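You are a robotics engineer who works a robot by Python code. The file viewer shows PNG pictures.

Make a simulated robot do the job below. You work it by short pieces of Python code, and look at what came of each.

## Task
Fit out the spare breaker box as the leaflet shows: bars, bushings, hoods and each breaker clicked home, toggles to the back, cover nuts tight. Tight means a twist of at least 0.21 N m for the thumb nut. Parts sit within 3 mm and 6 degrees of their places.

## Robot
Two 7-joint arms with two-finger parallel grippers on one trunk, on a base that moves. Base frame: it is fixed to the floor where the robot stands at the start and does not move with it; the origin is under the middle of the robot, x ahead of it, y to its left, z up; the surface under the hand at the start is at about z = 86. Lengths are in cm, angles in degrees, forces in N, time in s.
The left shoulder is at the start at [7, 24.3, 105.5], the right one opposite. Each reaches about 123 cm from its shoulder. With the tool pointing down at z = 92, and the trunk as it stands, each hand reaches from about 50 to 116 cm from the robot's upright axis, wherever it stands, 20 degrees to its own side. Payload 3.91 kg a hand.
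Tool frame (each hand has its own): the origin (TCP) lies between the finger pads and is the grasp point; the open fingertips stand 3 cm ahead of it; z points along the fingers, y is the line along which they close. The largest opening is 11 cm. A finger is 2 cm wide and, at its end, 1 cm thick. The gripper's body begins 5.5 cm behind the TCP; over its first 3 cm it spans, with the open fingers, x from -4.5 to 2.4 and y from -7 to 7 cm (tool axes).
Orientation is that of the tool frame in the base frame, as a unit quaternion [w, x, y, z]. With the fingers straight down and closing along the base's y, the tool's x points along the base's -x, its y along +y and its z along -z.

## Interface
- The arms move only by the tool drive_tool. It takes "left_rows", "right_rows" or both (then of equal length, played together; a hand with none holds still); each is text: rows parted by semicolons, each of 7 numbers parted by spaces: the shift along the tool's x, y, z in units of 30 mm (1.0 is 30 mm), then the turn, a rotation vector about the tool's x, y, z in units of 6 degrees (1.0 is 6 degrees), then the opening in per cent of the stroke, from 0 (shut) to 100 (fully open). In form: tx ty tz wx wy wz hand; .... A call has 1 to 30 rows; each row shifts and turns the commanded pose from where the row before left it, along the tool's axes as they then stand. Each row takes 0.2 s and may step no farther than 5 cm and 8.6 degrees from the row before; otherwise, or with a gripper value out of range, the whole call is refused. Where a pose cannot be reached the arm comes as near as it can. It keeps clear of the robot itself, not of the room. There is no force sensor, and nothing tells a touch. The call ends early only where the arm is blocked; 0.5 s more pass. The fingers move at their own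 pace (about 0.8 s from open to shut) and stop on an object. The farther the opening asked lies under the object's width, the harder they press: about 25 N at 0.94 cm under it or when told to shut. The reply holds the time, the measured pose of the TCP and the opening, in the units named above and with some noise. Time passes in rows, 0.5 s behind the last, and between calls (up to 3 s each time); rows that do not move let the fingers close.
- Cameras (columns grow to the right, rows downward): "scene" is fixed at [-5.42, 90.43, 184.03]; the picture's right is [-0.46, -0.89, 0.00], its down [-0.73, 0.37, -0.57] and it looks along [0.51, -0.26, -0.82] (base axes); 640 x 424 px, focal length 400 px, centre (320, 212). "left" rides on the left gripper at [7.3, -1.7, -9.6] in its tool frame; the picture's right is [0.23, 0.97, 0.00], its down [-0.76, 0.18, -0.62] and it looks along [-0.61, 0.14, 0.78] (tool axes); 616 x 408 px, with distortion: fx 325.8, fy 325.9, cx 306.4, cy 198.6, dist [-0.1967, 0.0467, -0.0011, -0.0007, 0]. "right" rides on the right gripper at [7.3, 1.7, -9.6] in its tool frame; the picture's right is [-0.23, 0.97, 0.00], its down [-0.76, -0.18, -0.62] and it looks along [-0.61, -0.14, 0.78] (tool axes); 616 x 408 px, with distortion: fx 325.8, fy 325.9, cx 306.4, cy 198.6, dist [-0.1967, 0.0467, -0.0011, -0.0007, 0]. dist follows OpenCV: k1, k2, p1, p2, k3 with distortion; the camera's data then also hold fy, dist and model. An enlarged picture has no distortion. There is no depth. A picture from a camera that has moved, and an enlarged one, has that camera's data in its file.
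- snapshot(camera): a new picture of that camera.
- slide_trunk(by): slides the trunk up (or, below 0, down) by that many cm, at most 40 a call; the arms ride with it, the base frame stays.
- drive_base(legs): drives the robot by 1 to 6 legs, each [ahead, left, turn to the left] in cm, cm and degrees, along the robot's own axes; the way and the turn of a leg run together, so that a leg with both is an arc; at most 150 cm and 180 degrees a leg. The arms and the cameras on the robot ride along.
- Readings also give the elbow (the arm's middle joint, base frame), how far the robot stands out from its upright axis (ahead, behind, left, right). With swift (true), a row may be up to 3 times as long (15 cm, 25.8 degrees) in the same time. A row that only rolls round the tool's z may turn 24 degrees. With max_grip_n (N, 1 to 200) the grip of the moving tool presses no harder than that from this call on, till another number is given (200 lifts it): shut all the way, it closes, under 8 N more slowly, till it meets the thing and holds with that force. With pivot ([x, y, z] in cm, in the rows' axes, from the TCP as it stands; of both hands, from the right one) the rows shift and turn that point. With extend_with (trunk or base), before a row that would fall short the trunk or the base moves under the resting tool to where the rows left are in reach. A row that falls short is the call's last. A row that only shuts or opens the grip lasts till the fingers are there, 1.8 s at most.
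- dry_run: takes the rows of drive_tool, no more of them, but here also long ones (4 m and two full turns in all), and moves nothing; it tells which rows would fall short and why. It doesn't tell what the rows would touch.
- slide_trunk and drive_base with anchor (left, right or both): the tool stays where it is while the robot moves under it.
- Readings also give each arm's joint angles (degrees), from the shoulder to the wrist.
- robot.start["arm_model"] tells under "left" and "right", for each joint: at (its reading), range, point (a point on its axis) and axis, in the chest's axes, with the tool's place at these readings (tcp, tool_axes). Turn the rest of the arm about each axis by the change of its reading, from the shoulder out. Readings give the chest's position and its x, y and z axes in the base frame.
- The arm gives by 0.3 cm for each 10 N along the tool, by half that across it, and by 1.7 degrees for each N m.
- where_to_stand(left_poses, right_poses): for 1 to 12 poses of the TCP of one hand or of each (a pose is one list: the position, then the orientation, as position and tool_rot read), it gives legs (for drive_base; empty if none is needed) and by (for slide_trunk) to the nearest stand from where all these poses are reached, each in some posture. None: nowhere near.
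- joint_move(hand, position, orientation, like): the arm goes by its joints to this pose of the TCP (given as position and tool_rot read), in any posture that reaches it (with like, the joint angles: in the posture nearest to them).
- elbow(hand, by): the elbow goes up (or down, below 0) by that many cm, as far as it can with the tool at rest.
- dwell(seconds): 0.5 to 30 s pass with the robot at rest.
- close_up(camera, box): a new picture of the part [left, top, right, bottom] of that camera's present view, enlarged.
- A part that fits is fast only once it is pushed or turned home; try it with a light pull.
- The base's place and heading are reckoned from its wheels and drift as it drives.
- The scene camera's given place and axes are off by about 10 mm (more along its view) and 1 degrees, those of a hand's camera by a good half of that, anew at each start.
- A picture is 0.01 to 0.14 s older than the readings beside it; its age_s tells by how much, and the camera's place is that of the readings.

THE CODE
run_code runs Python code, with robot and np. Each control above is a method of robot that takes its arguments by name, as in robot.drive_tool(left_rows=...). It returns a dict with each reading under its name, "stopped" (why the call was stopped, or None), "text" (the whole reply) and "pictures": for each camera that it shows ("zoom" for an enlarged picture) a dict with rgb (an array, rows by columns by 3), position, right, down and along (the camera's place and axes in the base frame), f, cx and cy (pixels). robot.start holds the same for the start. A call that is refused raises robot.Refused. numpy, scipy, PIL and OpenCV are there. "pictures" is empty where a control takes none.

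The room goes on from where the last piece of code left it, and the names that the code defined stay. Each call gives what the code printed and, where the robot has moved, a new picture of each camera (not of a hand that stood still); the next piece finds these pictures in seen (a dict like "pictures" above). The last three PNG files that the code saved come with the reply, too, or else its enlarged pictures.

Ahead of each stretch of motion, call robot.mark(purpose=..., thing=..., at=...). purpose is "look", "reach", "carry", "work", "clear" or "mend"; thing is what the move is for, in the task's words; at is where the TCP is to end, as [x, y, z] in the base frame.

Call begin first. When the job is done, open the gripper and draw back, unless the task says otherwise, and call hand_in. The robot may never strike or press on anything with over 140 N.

Request:
begin()

```text
The code runs in /workdir/runs/start0.
t: 0.0
left_position: [58.74, 64.73, 115.84]
left_tool_rot: [0.0, 0.0, 1.0, 0.0]
left_opening: 11.01
left_joint angles: [139.5, 82.1, -110.8, 102.1, 102.6, -115.9, 21.7]
left_elbow: [14.9, 77.25, 112.84]
right_position: [72.61, 14.05, 117.57]
right_tool_rot: [0.0, 0.001, 1.0, -0.001]
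right_opening: 11.01
right_joint angles: [98.9, 9.7, -66.2, 85.9, 97.3, -115.3, 79.7]
right_elbow: [60.04, -30.14, 115.31]
trunk travel left (down, up): [-50.0, 44.0]
robot x, y, heading: [-0.57, -0.01, -0.1]
stands out: [78.0, 27.0, 85.7, 38.3]
chest position: [0.96, 0.55, 105.39]
chest axes: [[1.0, 0.0, -0.0085], [0.0, 1.0, -0.005], [0.0085, 0.005, 1.0]]
at 0 s; pictures: scene, right, left
```

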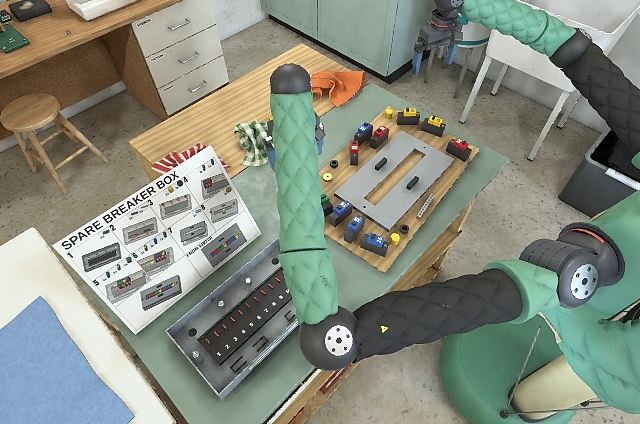

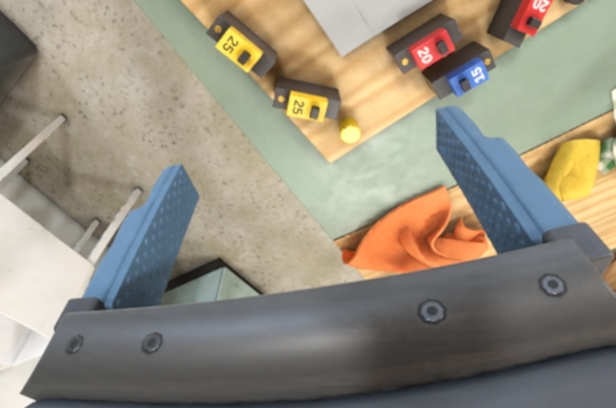

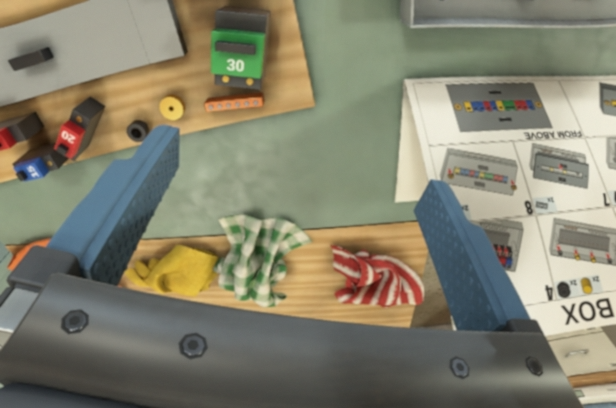

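```python
import os
print(os.getcwd(), robot.start.keys())
print(robot.start['arm_model'])
from PIL import Image
def save(p,name):
    Image.fromarray(p['rgb']).save(name)
for k,p in robot.start['pictures'].items():
    print(k,{a:b for a,b in p.items() if a!='rgb'})
r=robot.close_up(camera='scene',box=[50,140,270,340])
save(r['pictures']['zoom'],'a.png'); print(r['text'])
r=robot.close_up(camera='scene',box=[310,90,490,280])
save(r['pictures']['zoom'],'b.png')
r=robot.close_up(camera='scene',box=[150,230,340,410])
save(r['pictures']['zoom'],'c.png')
```

```text
/workdir/runs/start0 dict_keys(['stopped', 'text', 't', 'left_position', 'left_tool_rot', 'left_opening', 'left_joint angles', 'left_elbow', 'right_position', 'right_tool_rot', 'right_opening', 'right_joint angles', 'right_elbow', 'trunk travel left (down, up)', 'robot x, y, heading', 'stands out', 'chest position', 'chest axes', 'pictures', 'arm_model'])
{'left': {'at': [139.54, 82.07, -110.77, 102.15, 102.58, -115.9, 21.72], 'range': [[-66.0, 170.0], [-23.0, 147.0], [-147.0, 147.0], [2.0, 144.0], [-164.0, 164.0], [-115.0, 115.0], [-172.0, 172.0]], 'point': [[6.1, 15.06, 0.2], [6.1, 23.72, 0.25], [7.54, 39.78, 2.04], [14.11, 76.77, 8.02], [28.34, 74.88, 15.94], [56.47, 63.44, 31.12], [56.56, 63.5, 25.62]], 'axis': [[0.0, -1.0, -0.005], [-0.7664, -0.0033, 0.6424], [-0.0886, -0.9899, -0.1107], [0.4909, 0.0533, -0.8696], [-0.8286, 0.3368, -0.4472], [-0.3694, -0.9291, -0.0151], [-0.0163, -0.0098, 0.9998]], 'slides': [False, False, False, False, False, False, False], 'tcp': [56.78, 63.63, 12.12], 'tool_axes': [[-0.9999, -0.0004, -0.0163], [-0.0006, 1.0, 0.0098], [0.0163, 0.0098, -0.9998]]}, 'right': {'at': [98.9, 9.7, -66.24, 85.94, 97.35, -115.3, 79.72], 'range': [[-66.0, 170.0], [-23.0, 147.0], [-147.0, 147.0], [2.0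, 144.0], [-164.0, 164.0], [-115.0, 115.0], [-172.0, 172.0]], 'point': [[6.1, -16.12, 0.05], [6.1, -24.78, 0.0], [21.88, -27.53, 2.6], [59.02, -30.59, 10.24], [65.07, -17.31, 17.7], [70.34, 12.76, 32.55], [70.43, 12.81, 27.05]], 'axis': [[0.0, -1.0, -0.005], [0.1631, 0.005, -0.9866], [0.9725, -0.1693, 0.1599], [-0.2162, -0.4016, 0.8899], [0.1551, 0.8858, 0.4374], [0.9837, -0.1793, 0.0144], [0.0162, 0.0085, -0.9998]], 'slides': [False, False, False, False, False, False, False], 'tcp': [70.64, 12.92, 13.56], 'tool_axes': [[-0.9999, 0.001, -0.0162], [0.0008, 1.0, 0.0085], [0.0162, 0.0085, -0.9998]]}}
scene {'position': array([ -5.42,  90.43, 184.03]), 'right': array([-0.4551, -0.8904,  0.    ]), 'down': array([-0.7302,  0.3732, -0.5723]), 'along': array([ 0.5096, -0.2605, -0.8201]), 'f': 399.5, 'cx': 320.0, 'cy': 212.0, 'age_s': 0.119}
right {'position': array([ 65.4 ,  16.  , 126.97]), 'right': array([ 0.228 ,  0.9736, -0.0022]), 'down': array([ 0.7614, -0.1769,  0.6238]), 'along': array([ 0.607 , -0.1439, -0.7815]), 'f': 325.8, 'cx': 306.4, 'cy': 198.6, 'fy': 325.9, 'dist': array([-0.1967,  0.0467, -0.0011, -0.0007,  0.    ]), 'model': 'radial', 'age_s': 0.11}
left {'position': array([ 51.52,  63.06, 125.38]), 'right': array([-2.273e-01,  9.738e-01, -5.000e-04]), 'down': array([0.761 , 0.1779, 0.6239]), 'along': array([ 0.6077,  0.1415, -0.7815]), 'f': 325.8, 'cx': 306.4, 'cy': 198.6, 'fy': 325.9, 'dist': array([-0.1967,  0.0467, -0.0011, -0.0007,  0.    ]), 'model': 'radial', 'age_s': 0.128}
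2.12 times; it has an f, cx and cy of its own
at 0 s; pictures: a.png, b.png, c.png
```

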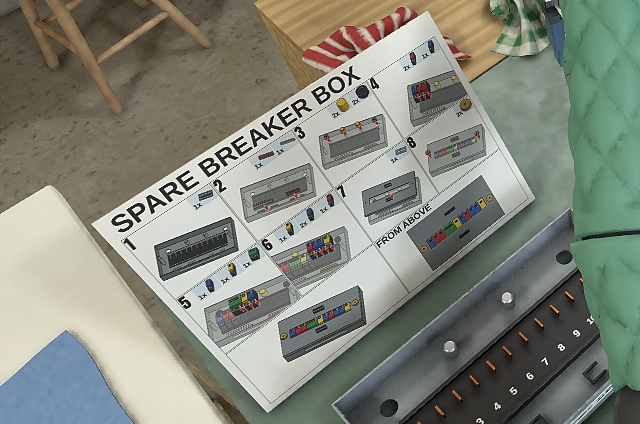

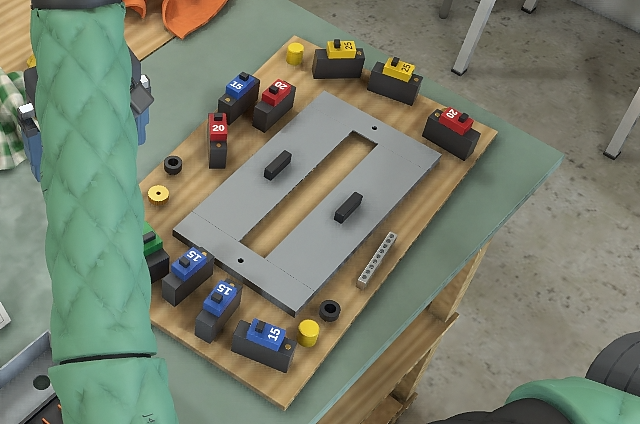

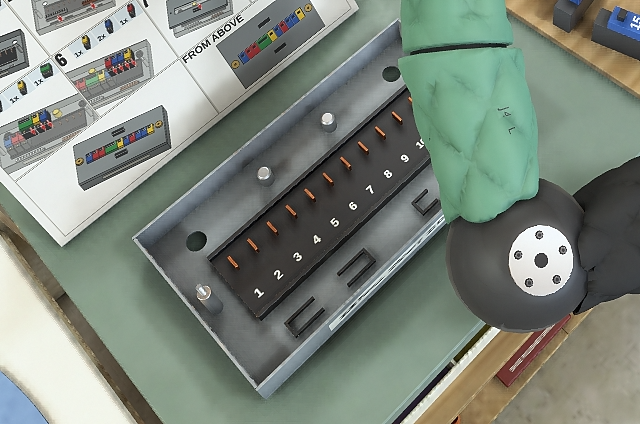

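```python
def zoom(cam,box,name,rot=0,scale=1):
    r=robot.close_up(camera=cam,box=box)
    p=r['pictures']['zoom']
    im=Image.fromarray(p['rgb'])
    if scale!=1: im=im.resize((int(im.width*scale),int(im.height*scale)),Image.LANCZOS)
    if rot: im=im.rotate(rot,Image.BICUBIC,expand=True)
    im.save(name)
    return p
zoom('scene',[70,185,176,255],'a.png',scale=2)
zoom('scene',[150,150,256,220],'b.png',scale=2)
zoom('scene',[90,240,196,310],'c.png',scale=2)
```

```text
at 0 s; pictures: a.png, b.png, c.png
```

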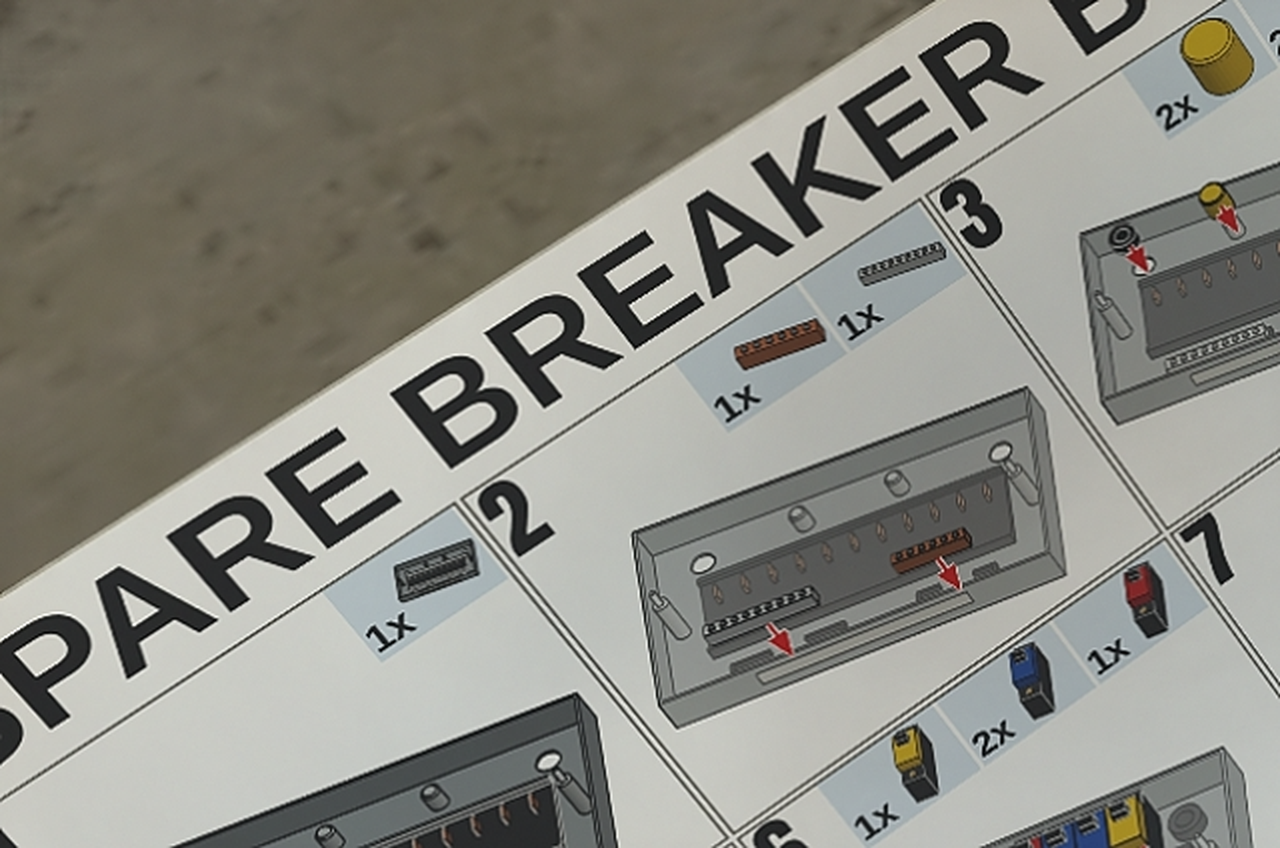

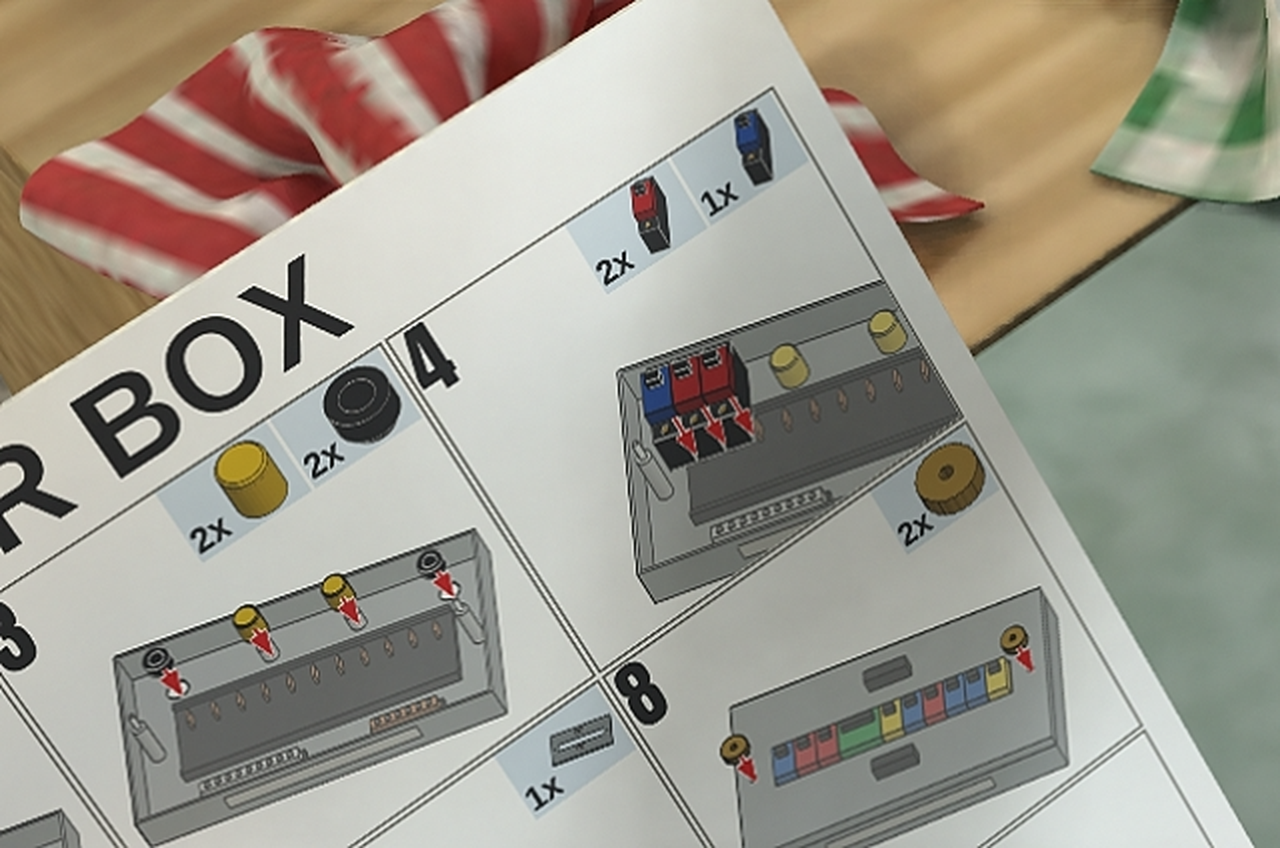

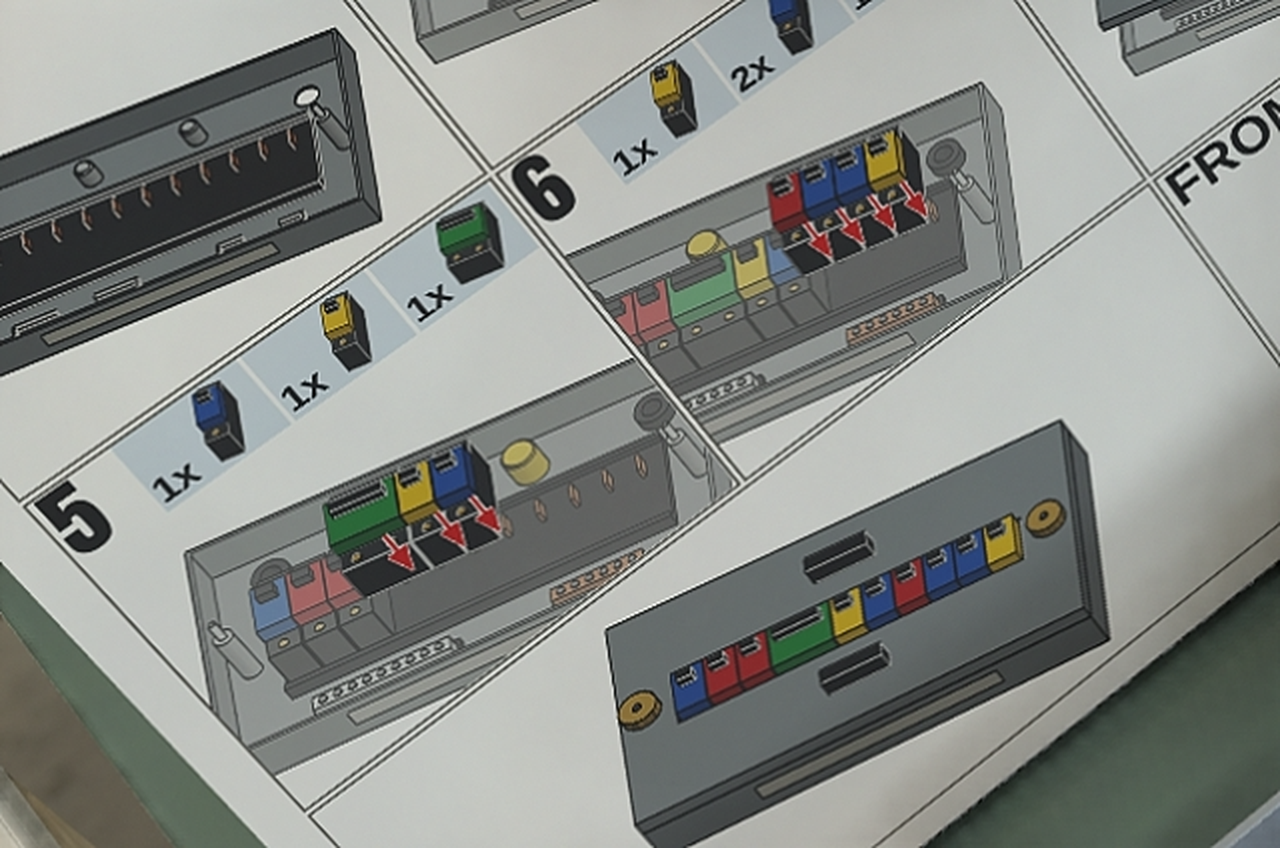

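```python
zoom('scene',[165,205,271,275],'a.png',scale=2)
zoom('left',[400,60,616,204],'b.png',scale=2,rot=180)
zoom('left',[100,0,330,152],'c.png',scale=2)
```

```text
at 0 s; pictures: a.png, b.png, c.png
```

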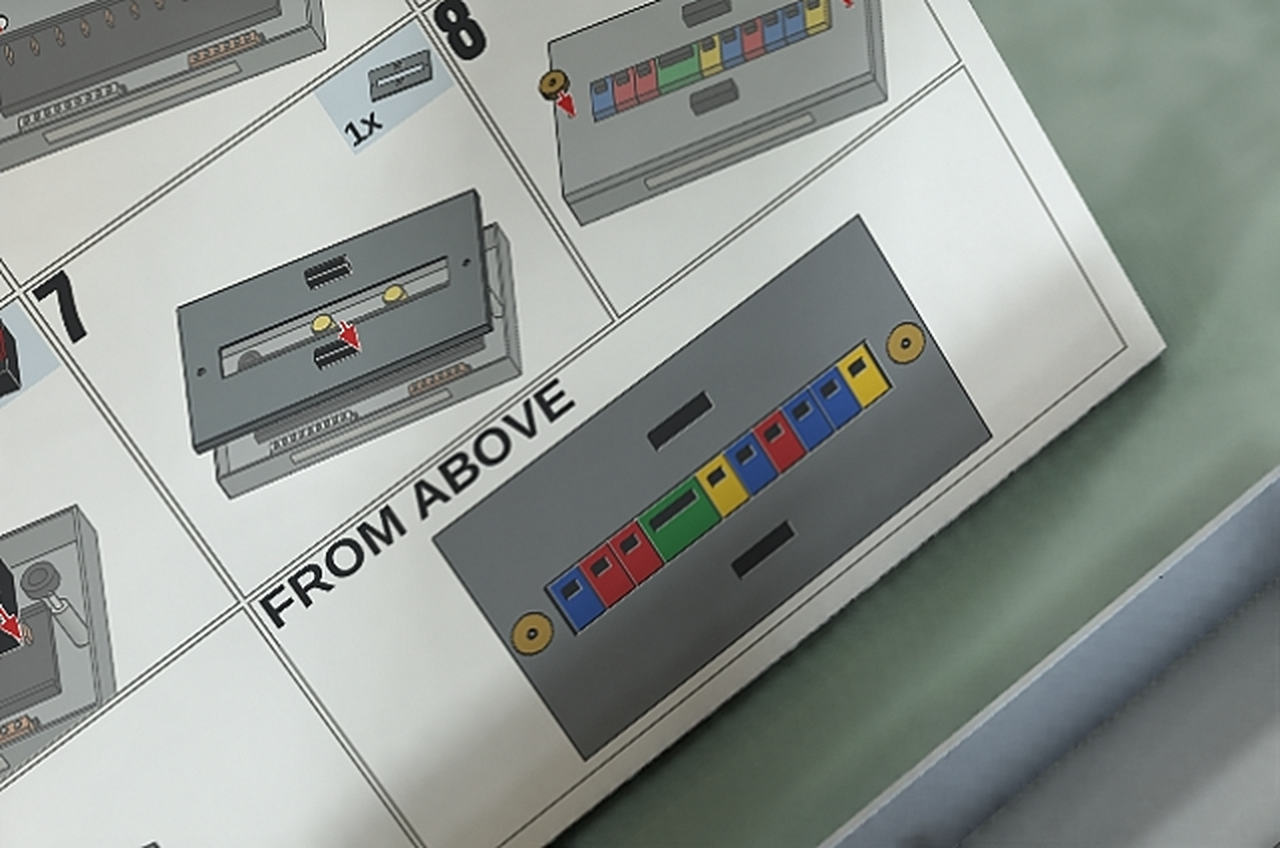

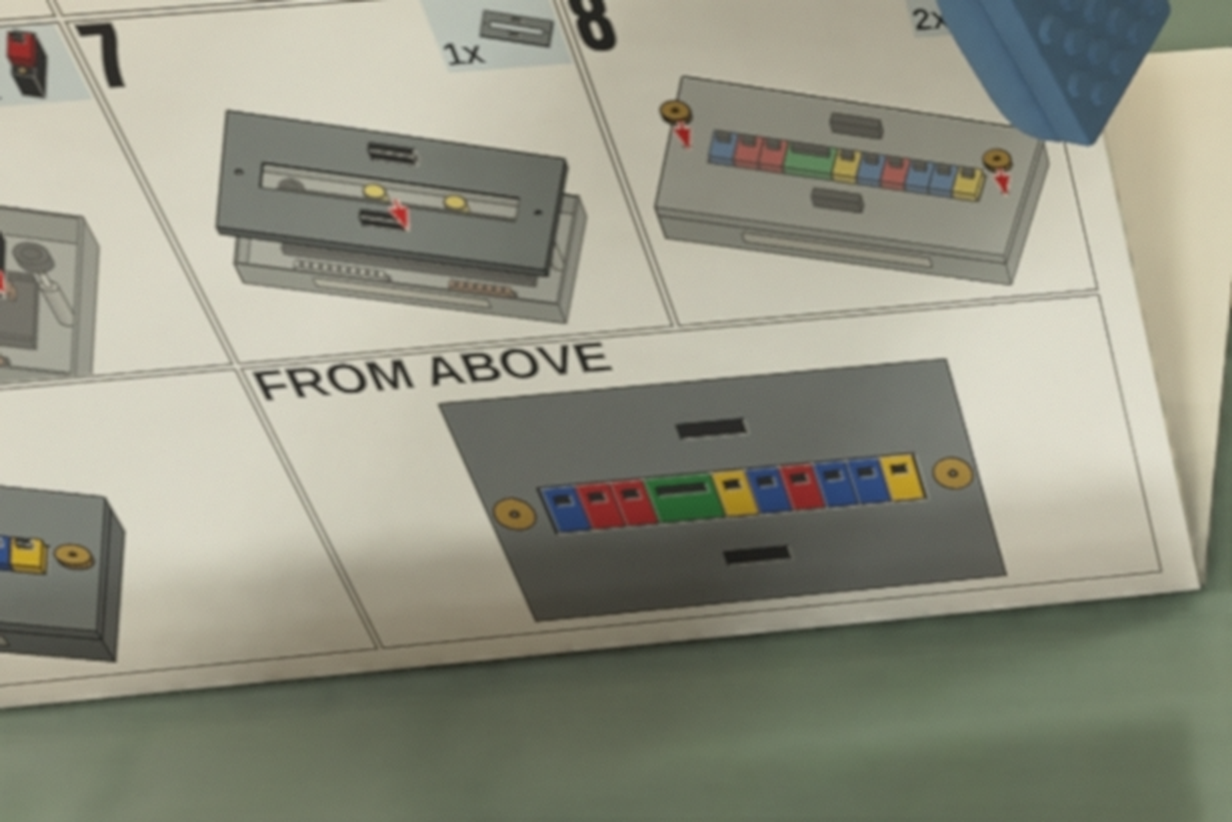

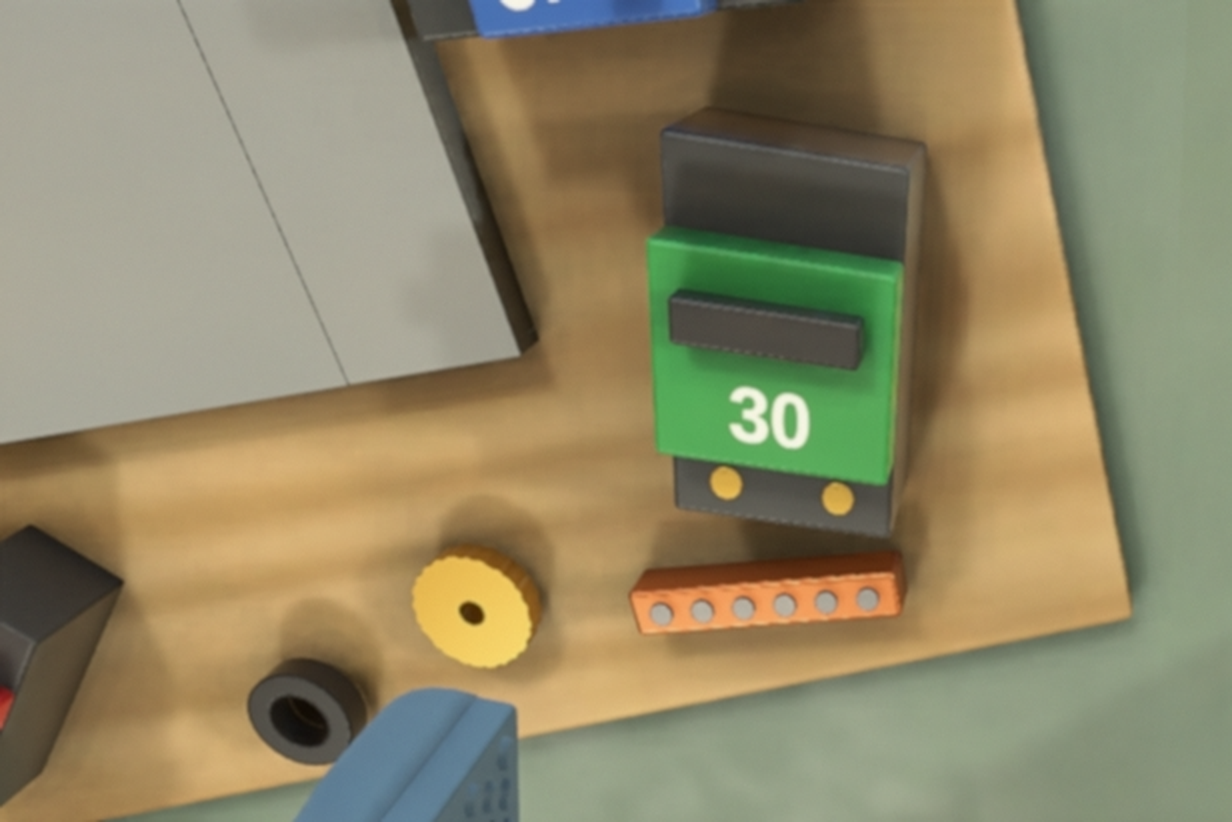

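```python
zoom('scene',[310,195,416,265],'a.png',scale=2)
zoom('scene',[340,95,446,165],'b.png',scale=2)
zoom('right',[190,0,616,180],'c.png',scale=2)
```

```text
at 0 s; pictures: a.png, b.png, c.png
```

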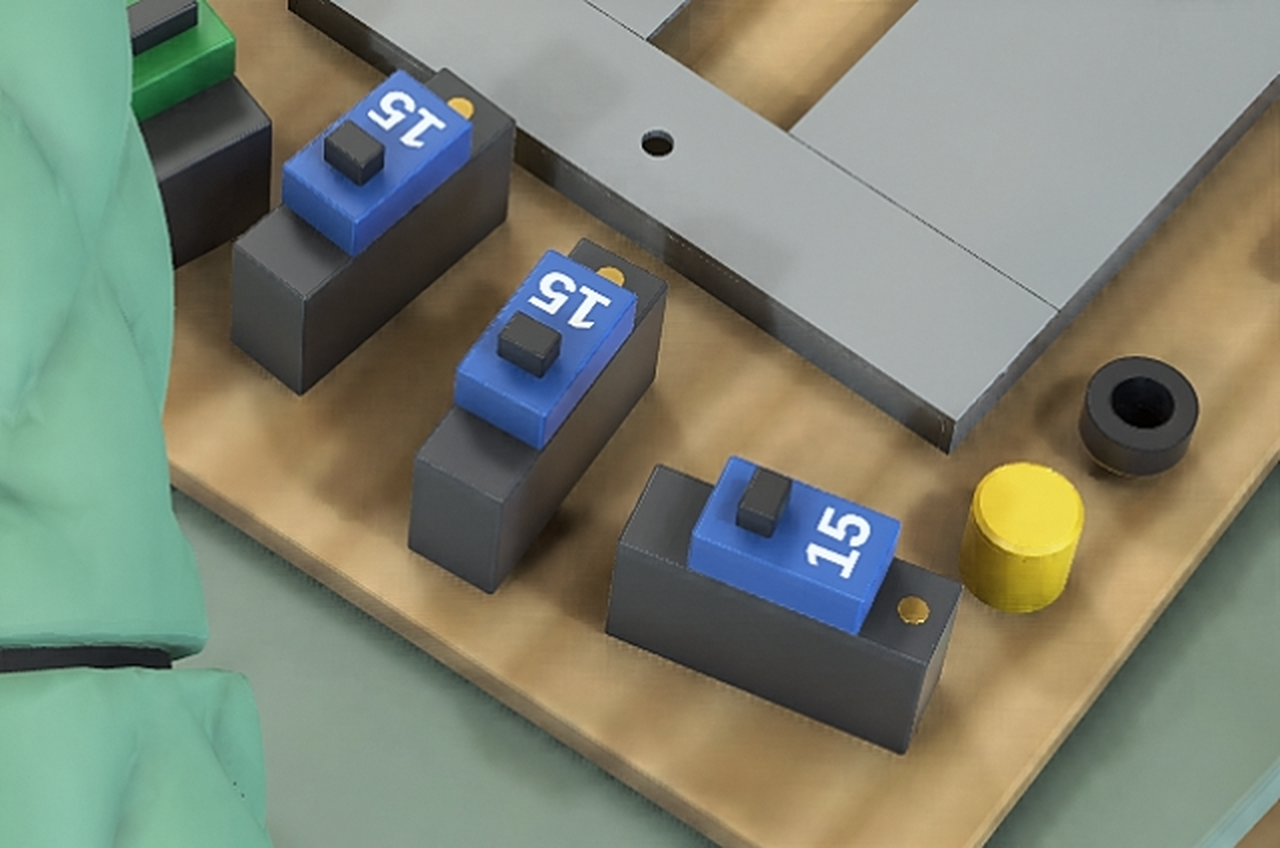

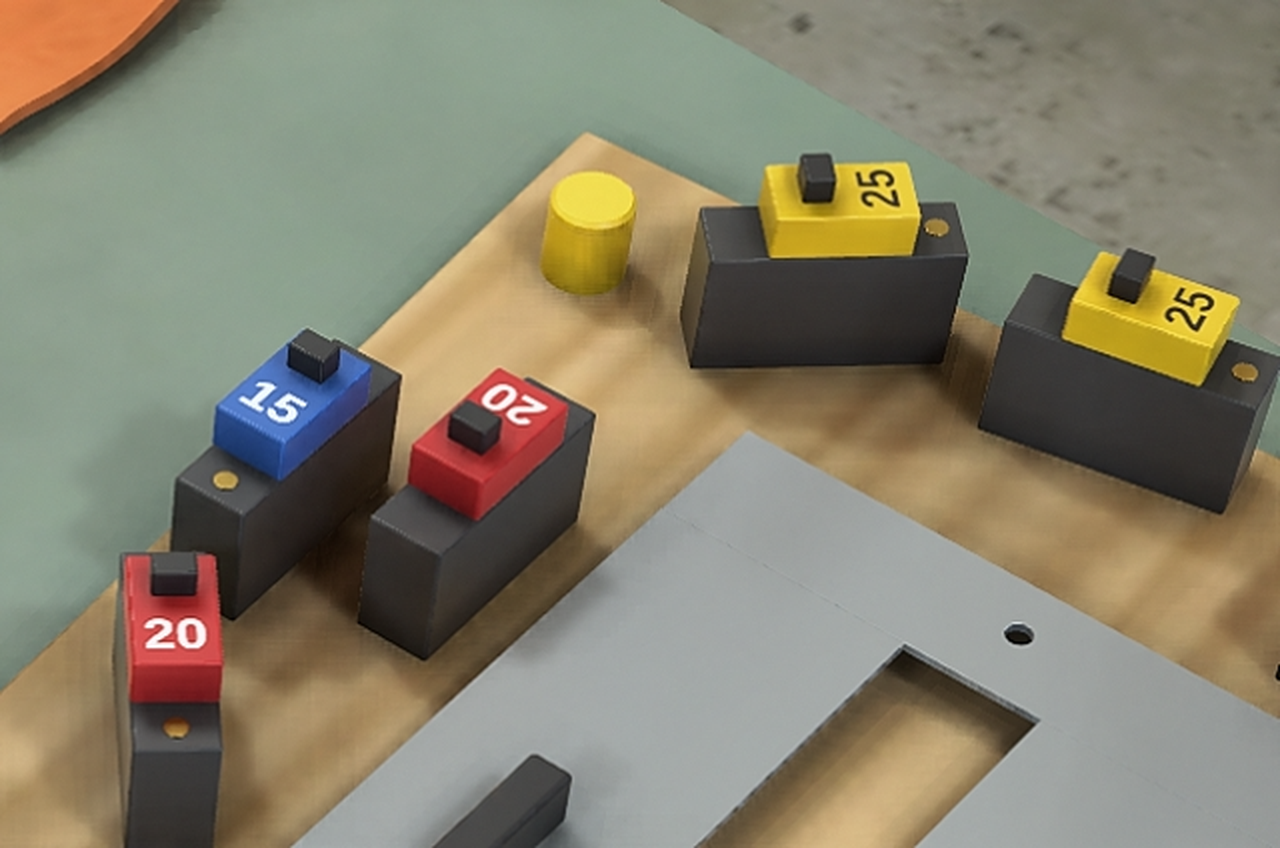

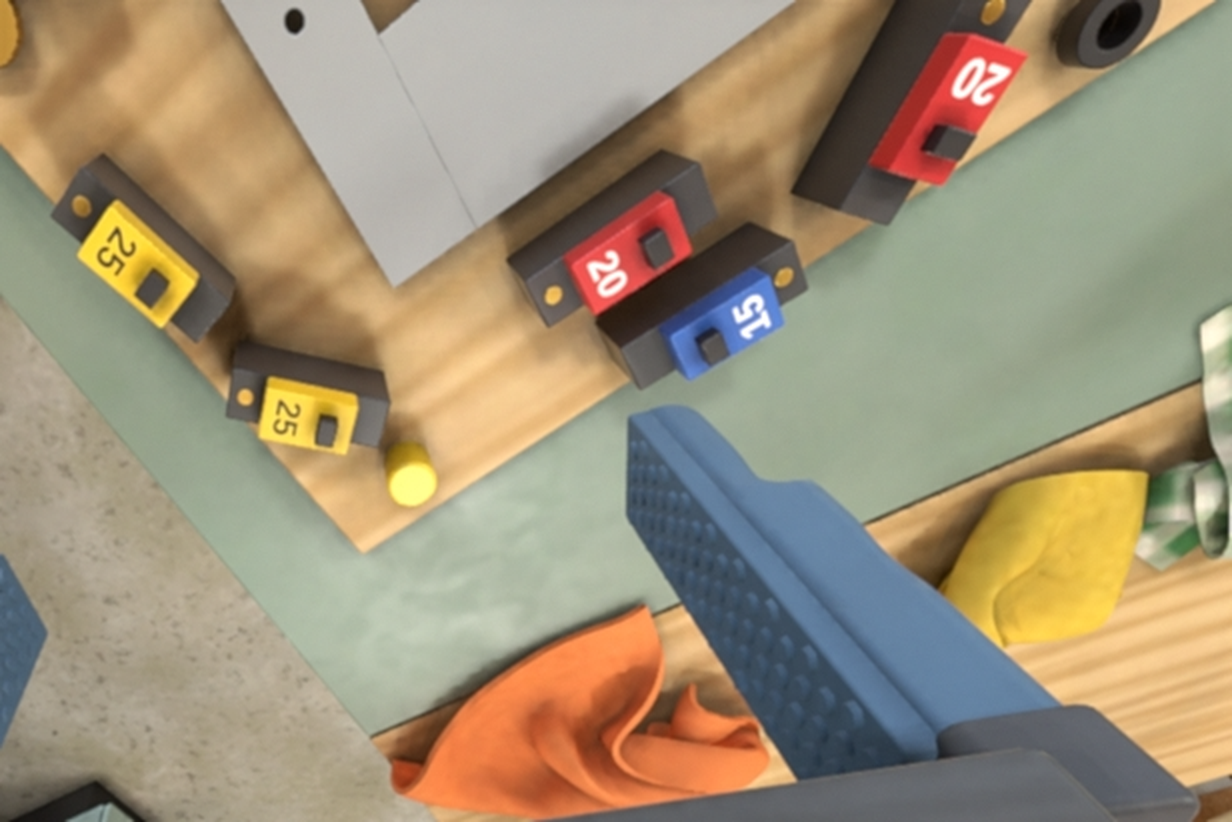

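```python
import cv2
from scipy.spatial.transform import Rotation as Rot, Slerp
np.set_printoptions(precision=2,suppress=True,linewidth=160)
def camR(p): 
    R=np.array([p['right'],p['down'],p['along']],float).T
    U,_,Vt=np.linalg.svd(R); return U@Vt
def Kof(p): return np.array([[p['f'],0,p['cx']],[0,p.get('fy',p['f']),p['cy']],[0,0,1.]])
def distof(p): return np.array(p['dist'],float) if 'dist' in p and p['dist'] is not None else np.zeros(5)
def ray(p,uv):
    uv=np.array(uv,float).reshape(-1,1,2)
    n=cv2.undistortPointsIter(uv,Kof(p),distof(p),None,None,(cv2.TERM_CRITERIA_COUNT|cv2.TERM_CRITERIA_EPS,100,1e-9)).reshape(-1,2)
    d=np.c_[n,np.ones(len(n))]@camR(p).T
    return d/np.linalg.norm(d,axis=1)[:,None]
def onz(p,uv,z):
    d=ray(p,uv); o=np.array(p['position'],float)
    t=(z-o[2])/d[:,2]
    P=o+d*t[:,None]
    return P[0] if len(P)==1 else P
def proj(p,P):
    P=np.array(P,float).reshape(-1,3)
    c=(P-np.array(p['position'],float))@camR(p)
    x=c[:,0]/c[:,2]; y=c[:,1]/c[:,2]
    k1,k2,p1,p2,k3=distof(p)
    r2=x*x+y*y; s=1+k1*r2+k2*r2*r2+k3*r2**3
    xd=x*s+2*p1*x*y+p2*(r2+2*x*x); yd=y*s+p1*(r2+2*y*y)+2*p2*x*y
    K=Kof(p)
    uv=np.c_[K[0,0]*xd+K[0,2],K[1,1]*yd+K[1,2]]
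    uv[c[:,2]<=0]=-1e4
    return uv
def tri(obs):
    A=np.zeros((3,3));b=np.zeros(3)
    for p,uv in obs:
        d=ray(p,uv)[0];o=np.array(p['position'],float);M=np.eye(3)-np.outer(d,d);A+=M;b+=M@o
    X=np.linalg.solve(A,b)
    res=[np.linalg.norm(np.cross(X-np.array(p['position']),ray(p,uv)[0])) for p,uv in obs]
    return X,np.array(res)
def ortho(p,x0,x1,y0,y1,z,s=10,grid=5):
    # image: up=+x, left=+y
    H=int((x1-x0)*s);W=int((y1-y0)*s)
    v,u=np.mgrid[0:H,0:W]
    P=np.c_[(x1-v/s).ravel(),(y1-u/s).ravel(),np.full(H*W,z)]
    uv=proj(p,P).astype(np.float32)
    im=cv2.remap(p['rgb'],uv[:,0].reshape(H,W),uv[:,1].reshape(H,W),cv2.INTER_CUBIC)
    im=np.ascontiguousarray(im)
    if grid:
        for x in np.arange(np.ceil(x0/grid)*grid,x1,grid):
            vv=int((x1-x)*s); cv2.line(im,(0,vv),(12,vv),(255,0,0),1); cv2.putText(im,'%g'%x,(14,vv+4),0,0.4,(255,0,0),1)
            for y in np.arange(np.ceil(y0/grid)*grid,y1,grid):
                cv2.drawMarker(im,(int((y1-y)*s),vv),(255,0,255),cv2.MARKER_CROSS,5,1)
        for y in np.arange(np.ceil(y0/grid)*grid,y1,grid):
            uu=int((y1-y)*s); cv2.line(im,(uu,0),(uu,12),(255,0,0),1); cv2.putText(im,'%g'%y,(uu-8,24),0,0.4,(255,0,0),1)
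    return im
S0=robot.start['pictures']
Image.fromarray(ortho(S0['scene'],0,100,-10,135,86,s=9)).save('a.png')
Image.fromarray(ortho(S0['left'],0,100,-10,135,86,s=9)).save('b.png')
Image.fromarray(ortho(S0['right'],0,100,-10,135,86,s=9)).save('c.png')
```

```text
at 0 s; pictures: a.png, b.png, c.png
```

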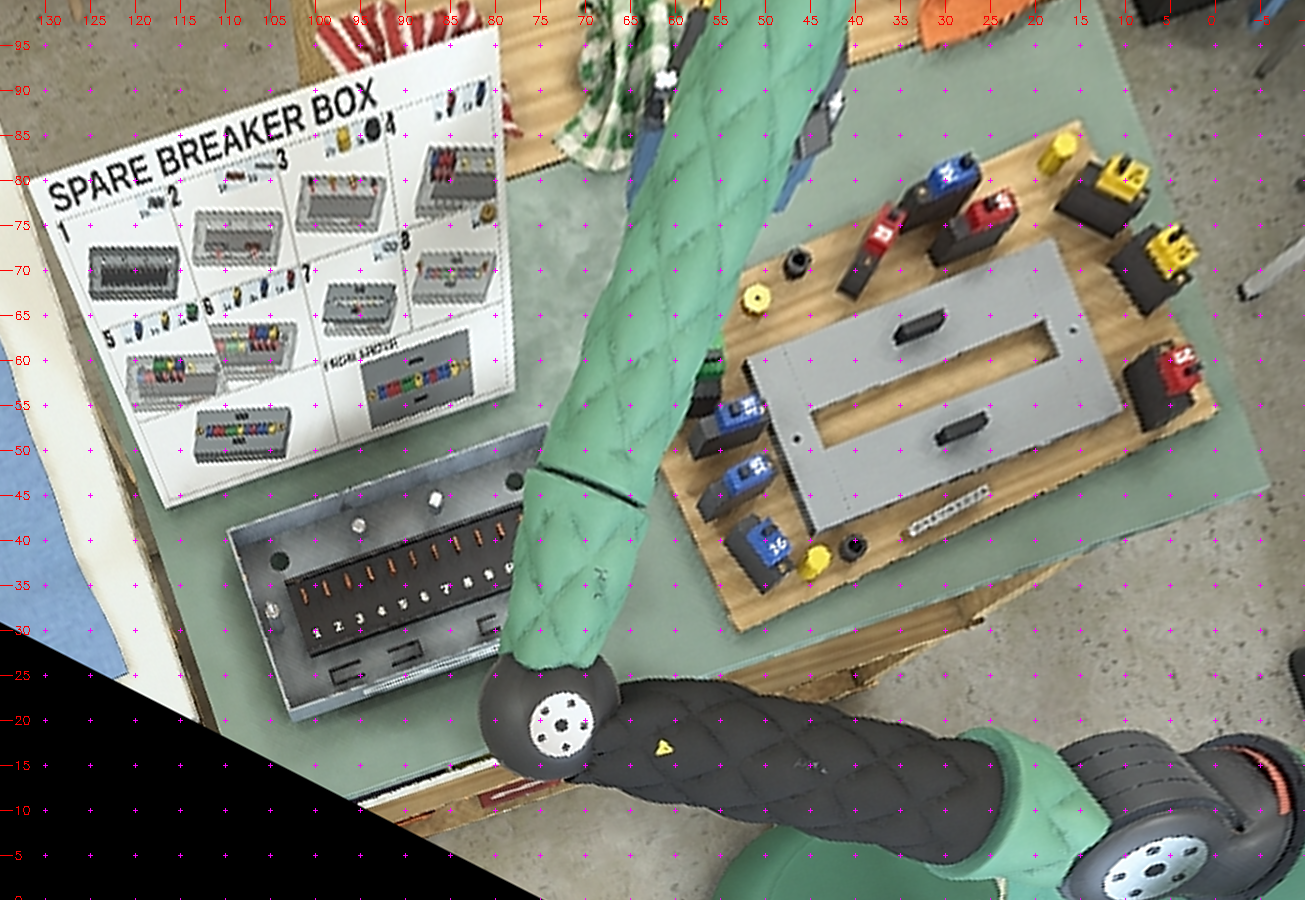

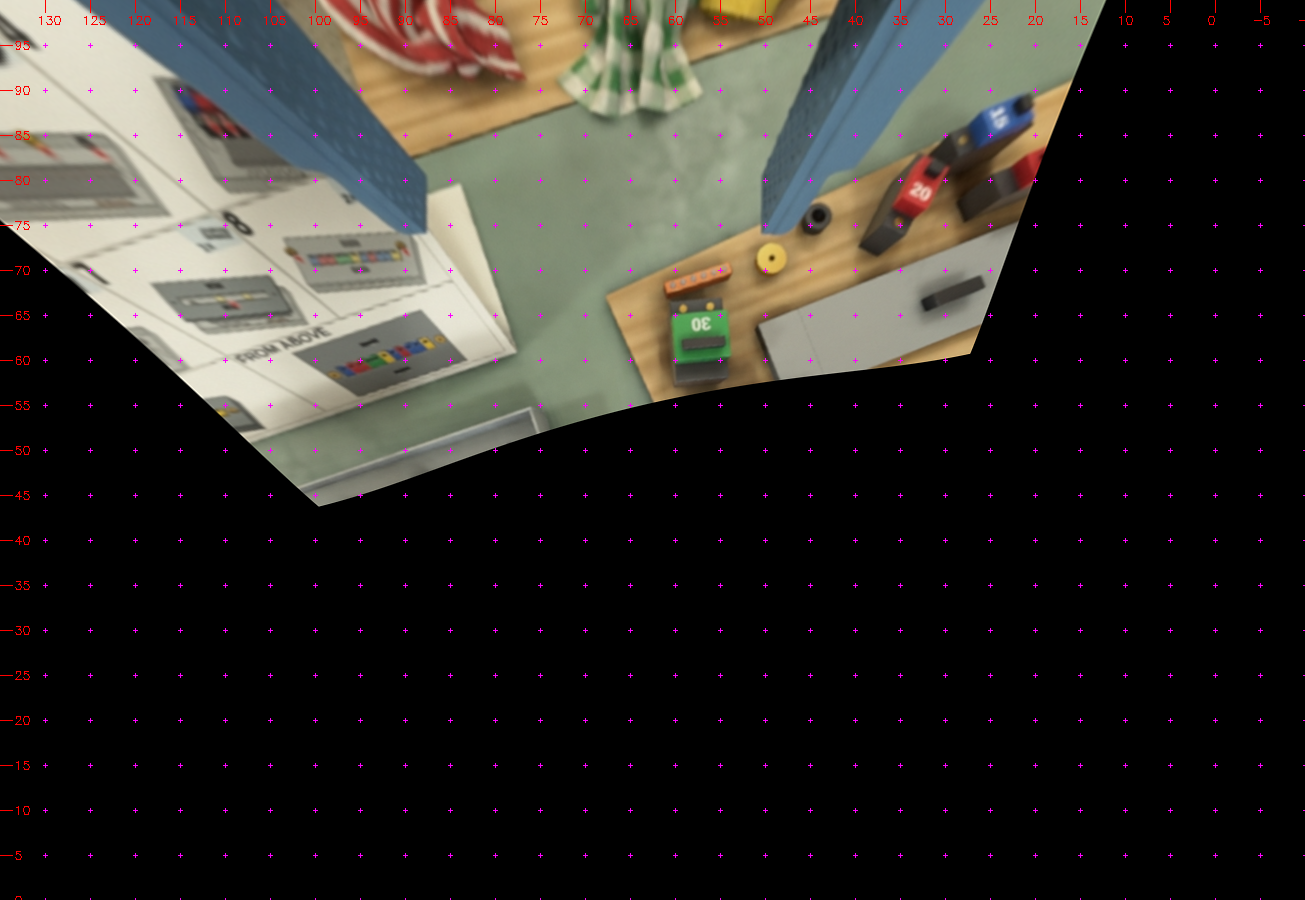

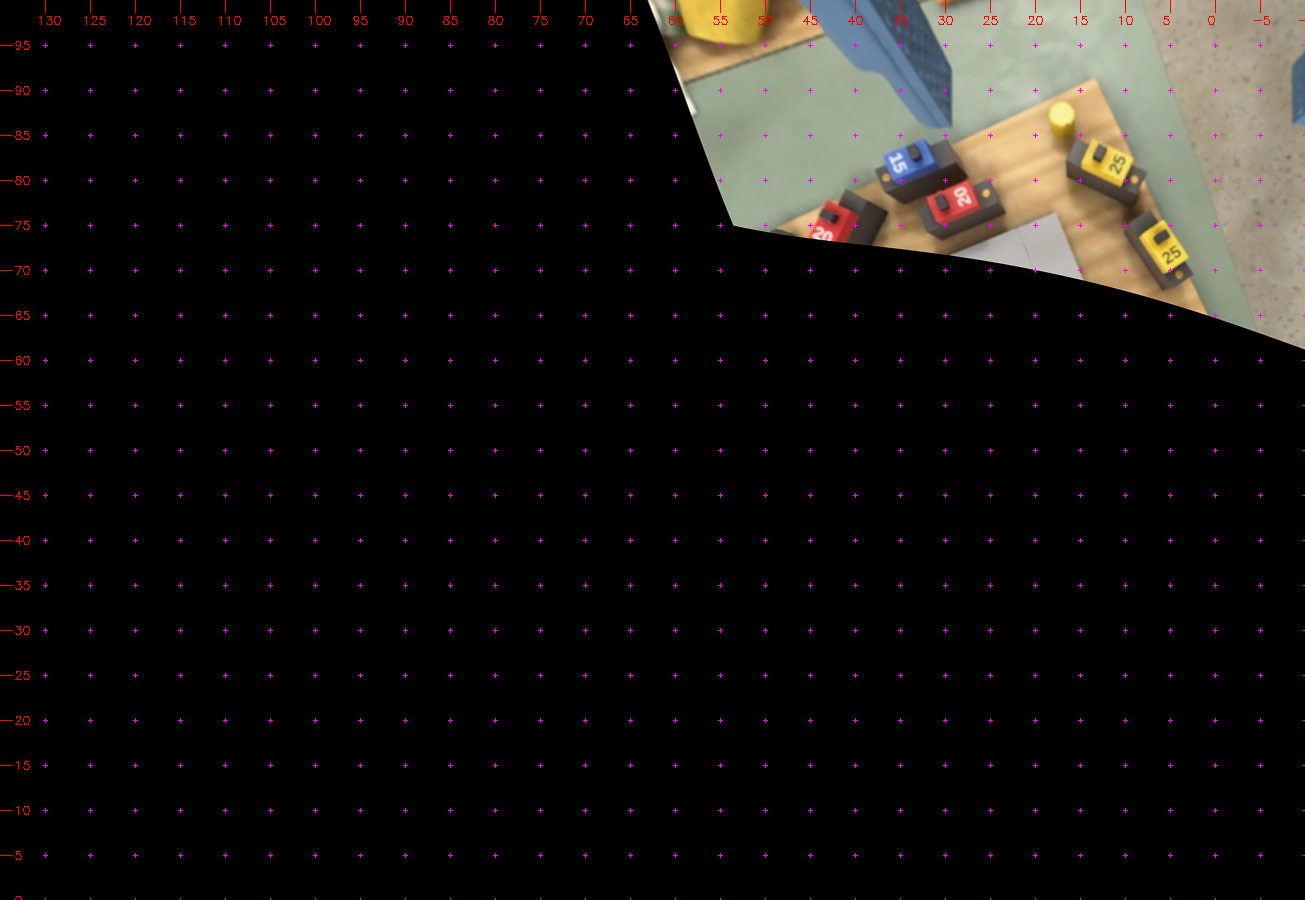

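```python
np.set_printoptions(precision=4,suppress=True,linewidth=160)
for i in range(5):
    r=robot.snapshot(camera='left')
    p=r['pictures']['left']
    print({k:v for k,v in r.items() if k not in('pictures',)}, p['position'],p['right'],p['along'])
r=robot.close_up(camera='left',box=[100,80,260,186]);print({k:v for k,v in r['pictures']['zoom'].items() if k!='rgb'}, r['pictures']['zoom']['rgb'].shape)
print([m for m in dir(robot) if not m.startswith('_')])
import inspect
for m in ['drive_tool','dry_run','where_to_stand','joint_move','mark','dwell']:
    try: print(m,inspect.signature(getattr(robot,m)),getattr(robot,m).__doc__)
    except Exception as e: print(m,e)
zoom('left',[100,100,220,180],'a.png',scale=2)
zoom('left',[380,150,500,230],'b.png',scale=2)
zoom('scene',[240,100,346,170],'c.png',scale=2)
```

```text
{'stopped': None, 'text': 'taken', 'taken': ''} [ 51.52  63.06 125.38] [-0.2273  0.9738 -0.0005] [ 0.6077  0.1415 -0.7815]
{'stopped': None, 'text': 'taken', 'taken': ''} [ 51.52  63.06 125.38] [-0.2273  0.9738 -0.0005] [ 0.6077  0.1415 -0.7815]
{'stopped': None, 'text': 'taken', 'taken': ''} [ 51.52  63.06 125.38] [-0.2273  0.9738 -0.0005] [ 0.6077  0.1415 -0.7815]
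{'stopped': None, 'text': 'taken', 'taken': ''} [ 51.52  63.06 125.38] [-0.2273  0.9738 -0.0005] [ 0.6077  0.1415 -0.7815]
{'stopped': None, 'text': 'taken', 'taken': ''} [ 51.52  63.06 125.38] [-0.2273  0.9738 -0.0005] [ 0.6077  0.1415 -0.7815]
{'position': array([ 51.52,  63.06, 125.38]), 'right': array([-0.2273,  0.9738, -0.0005]), 'down': array([0.761 , 0.1779, 0.6239]), 'along': array([ 0.6077,  0.1415, -0.7815]), 'f': 1085.1, 'cx': 770.9, 'cy': 447.5, 'age_s': 0.128} (411, 616, 3)
['Refused', 'start']
drive_tool (**given) None
dry_run (**given) None
where_to_stand (**given) None
joint_move (**given) None
mark (**given) None
dwell (**given) None
at 0 s; pictures: a.png, b.png, c.png
```

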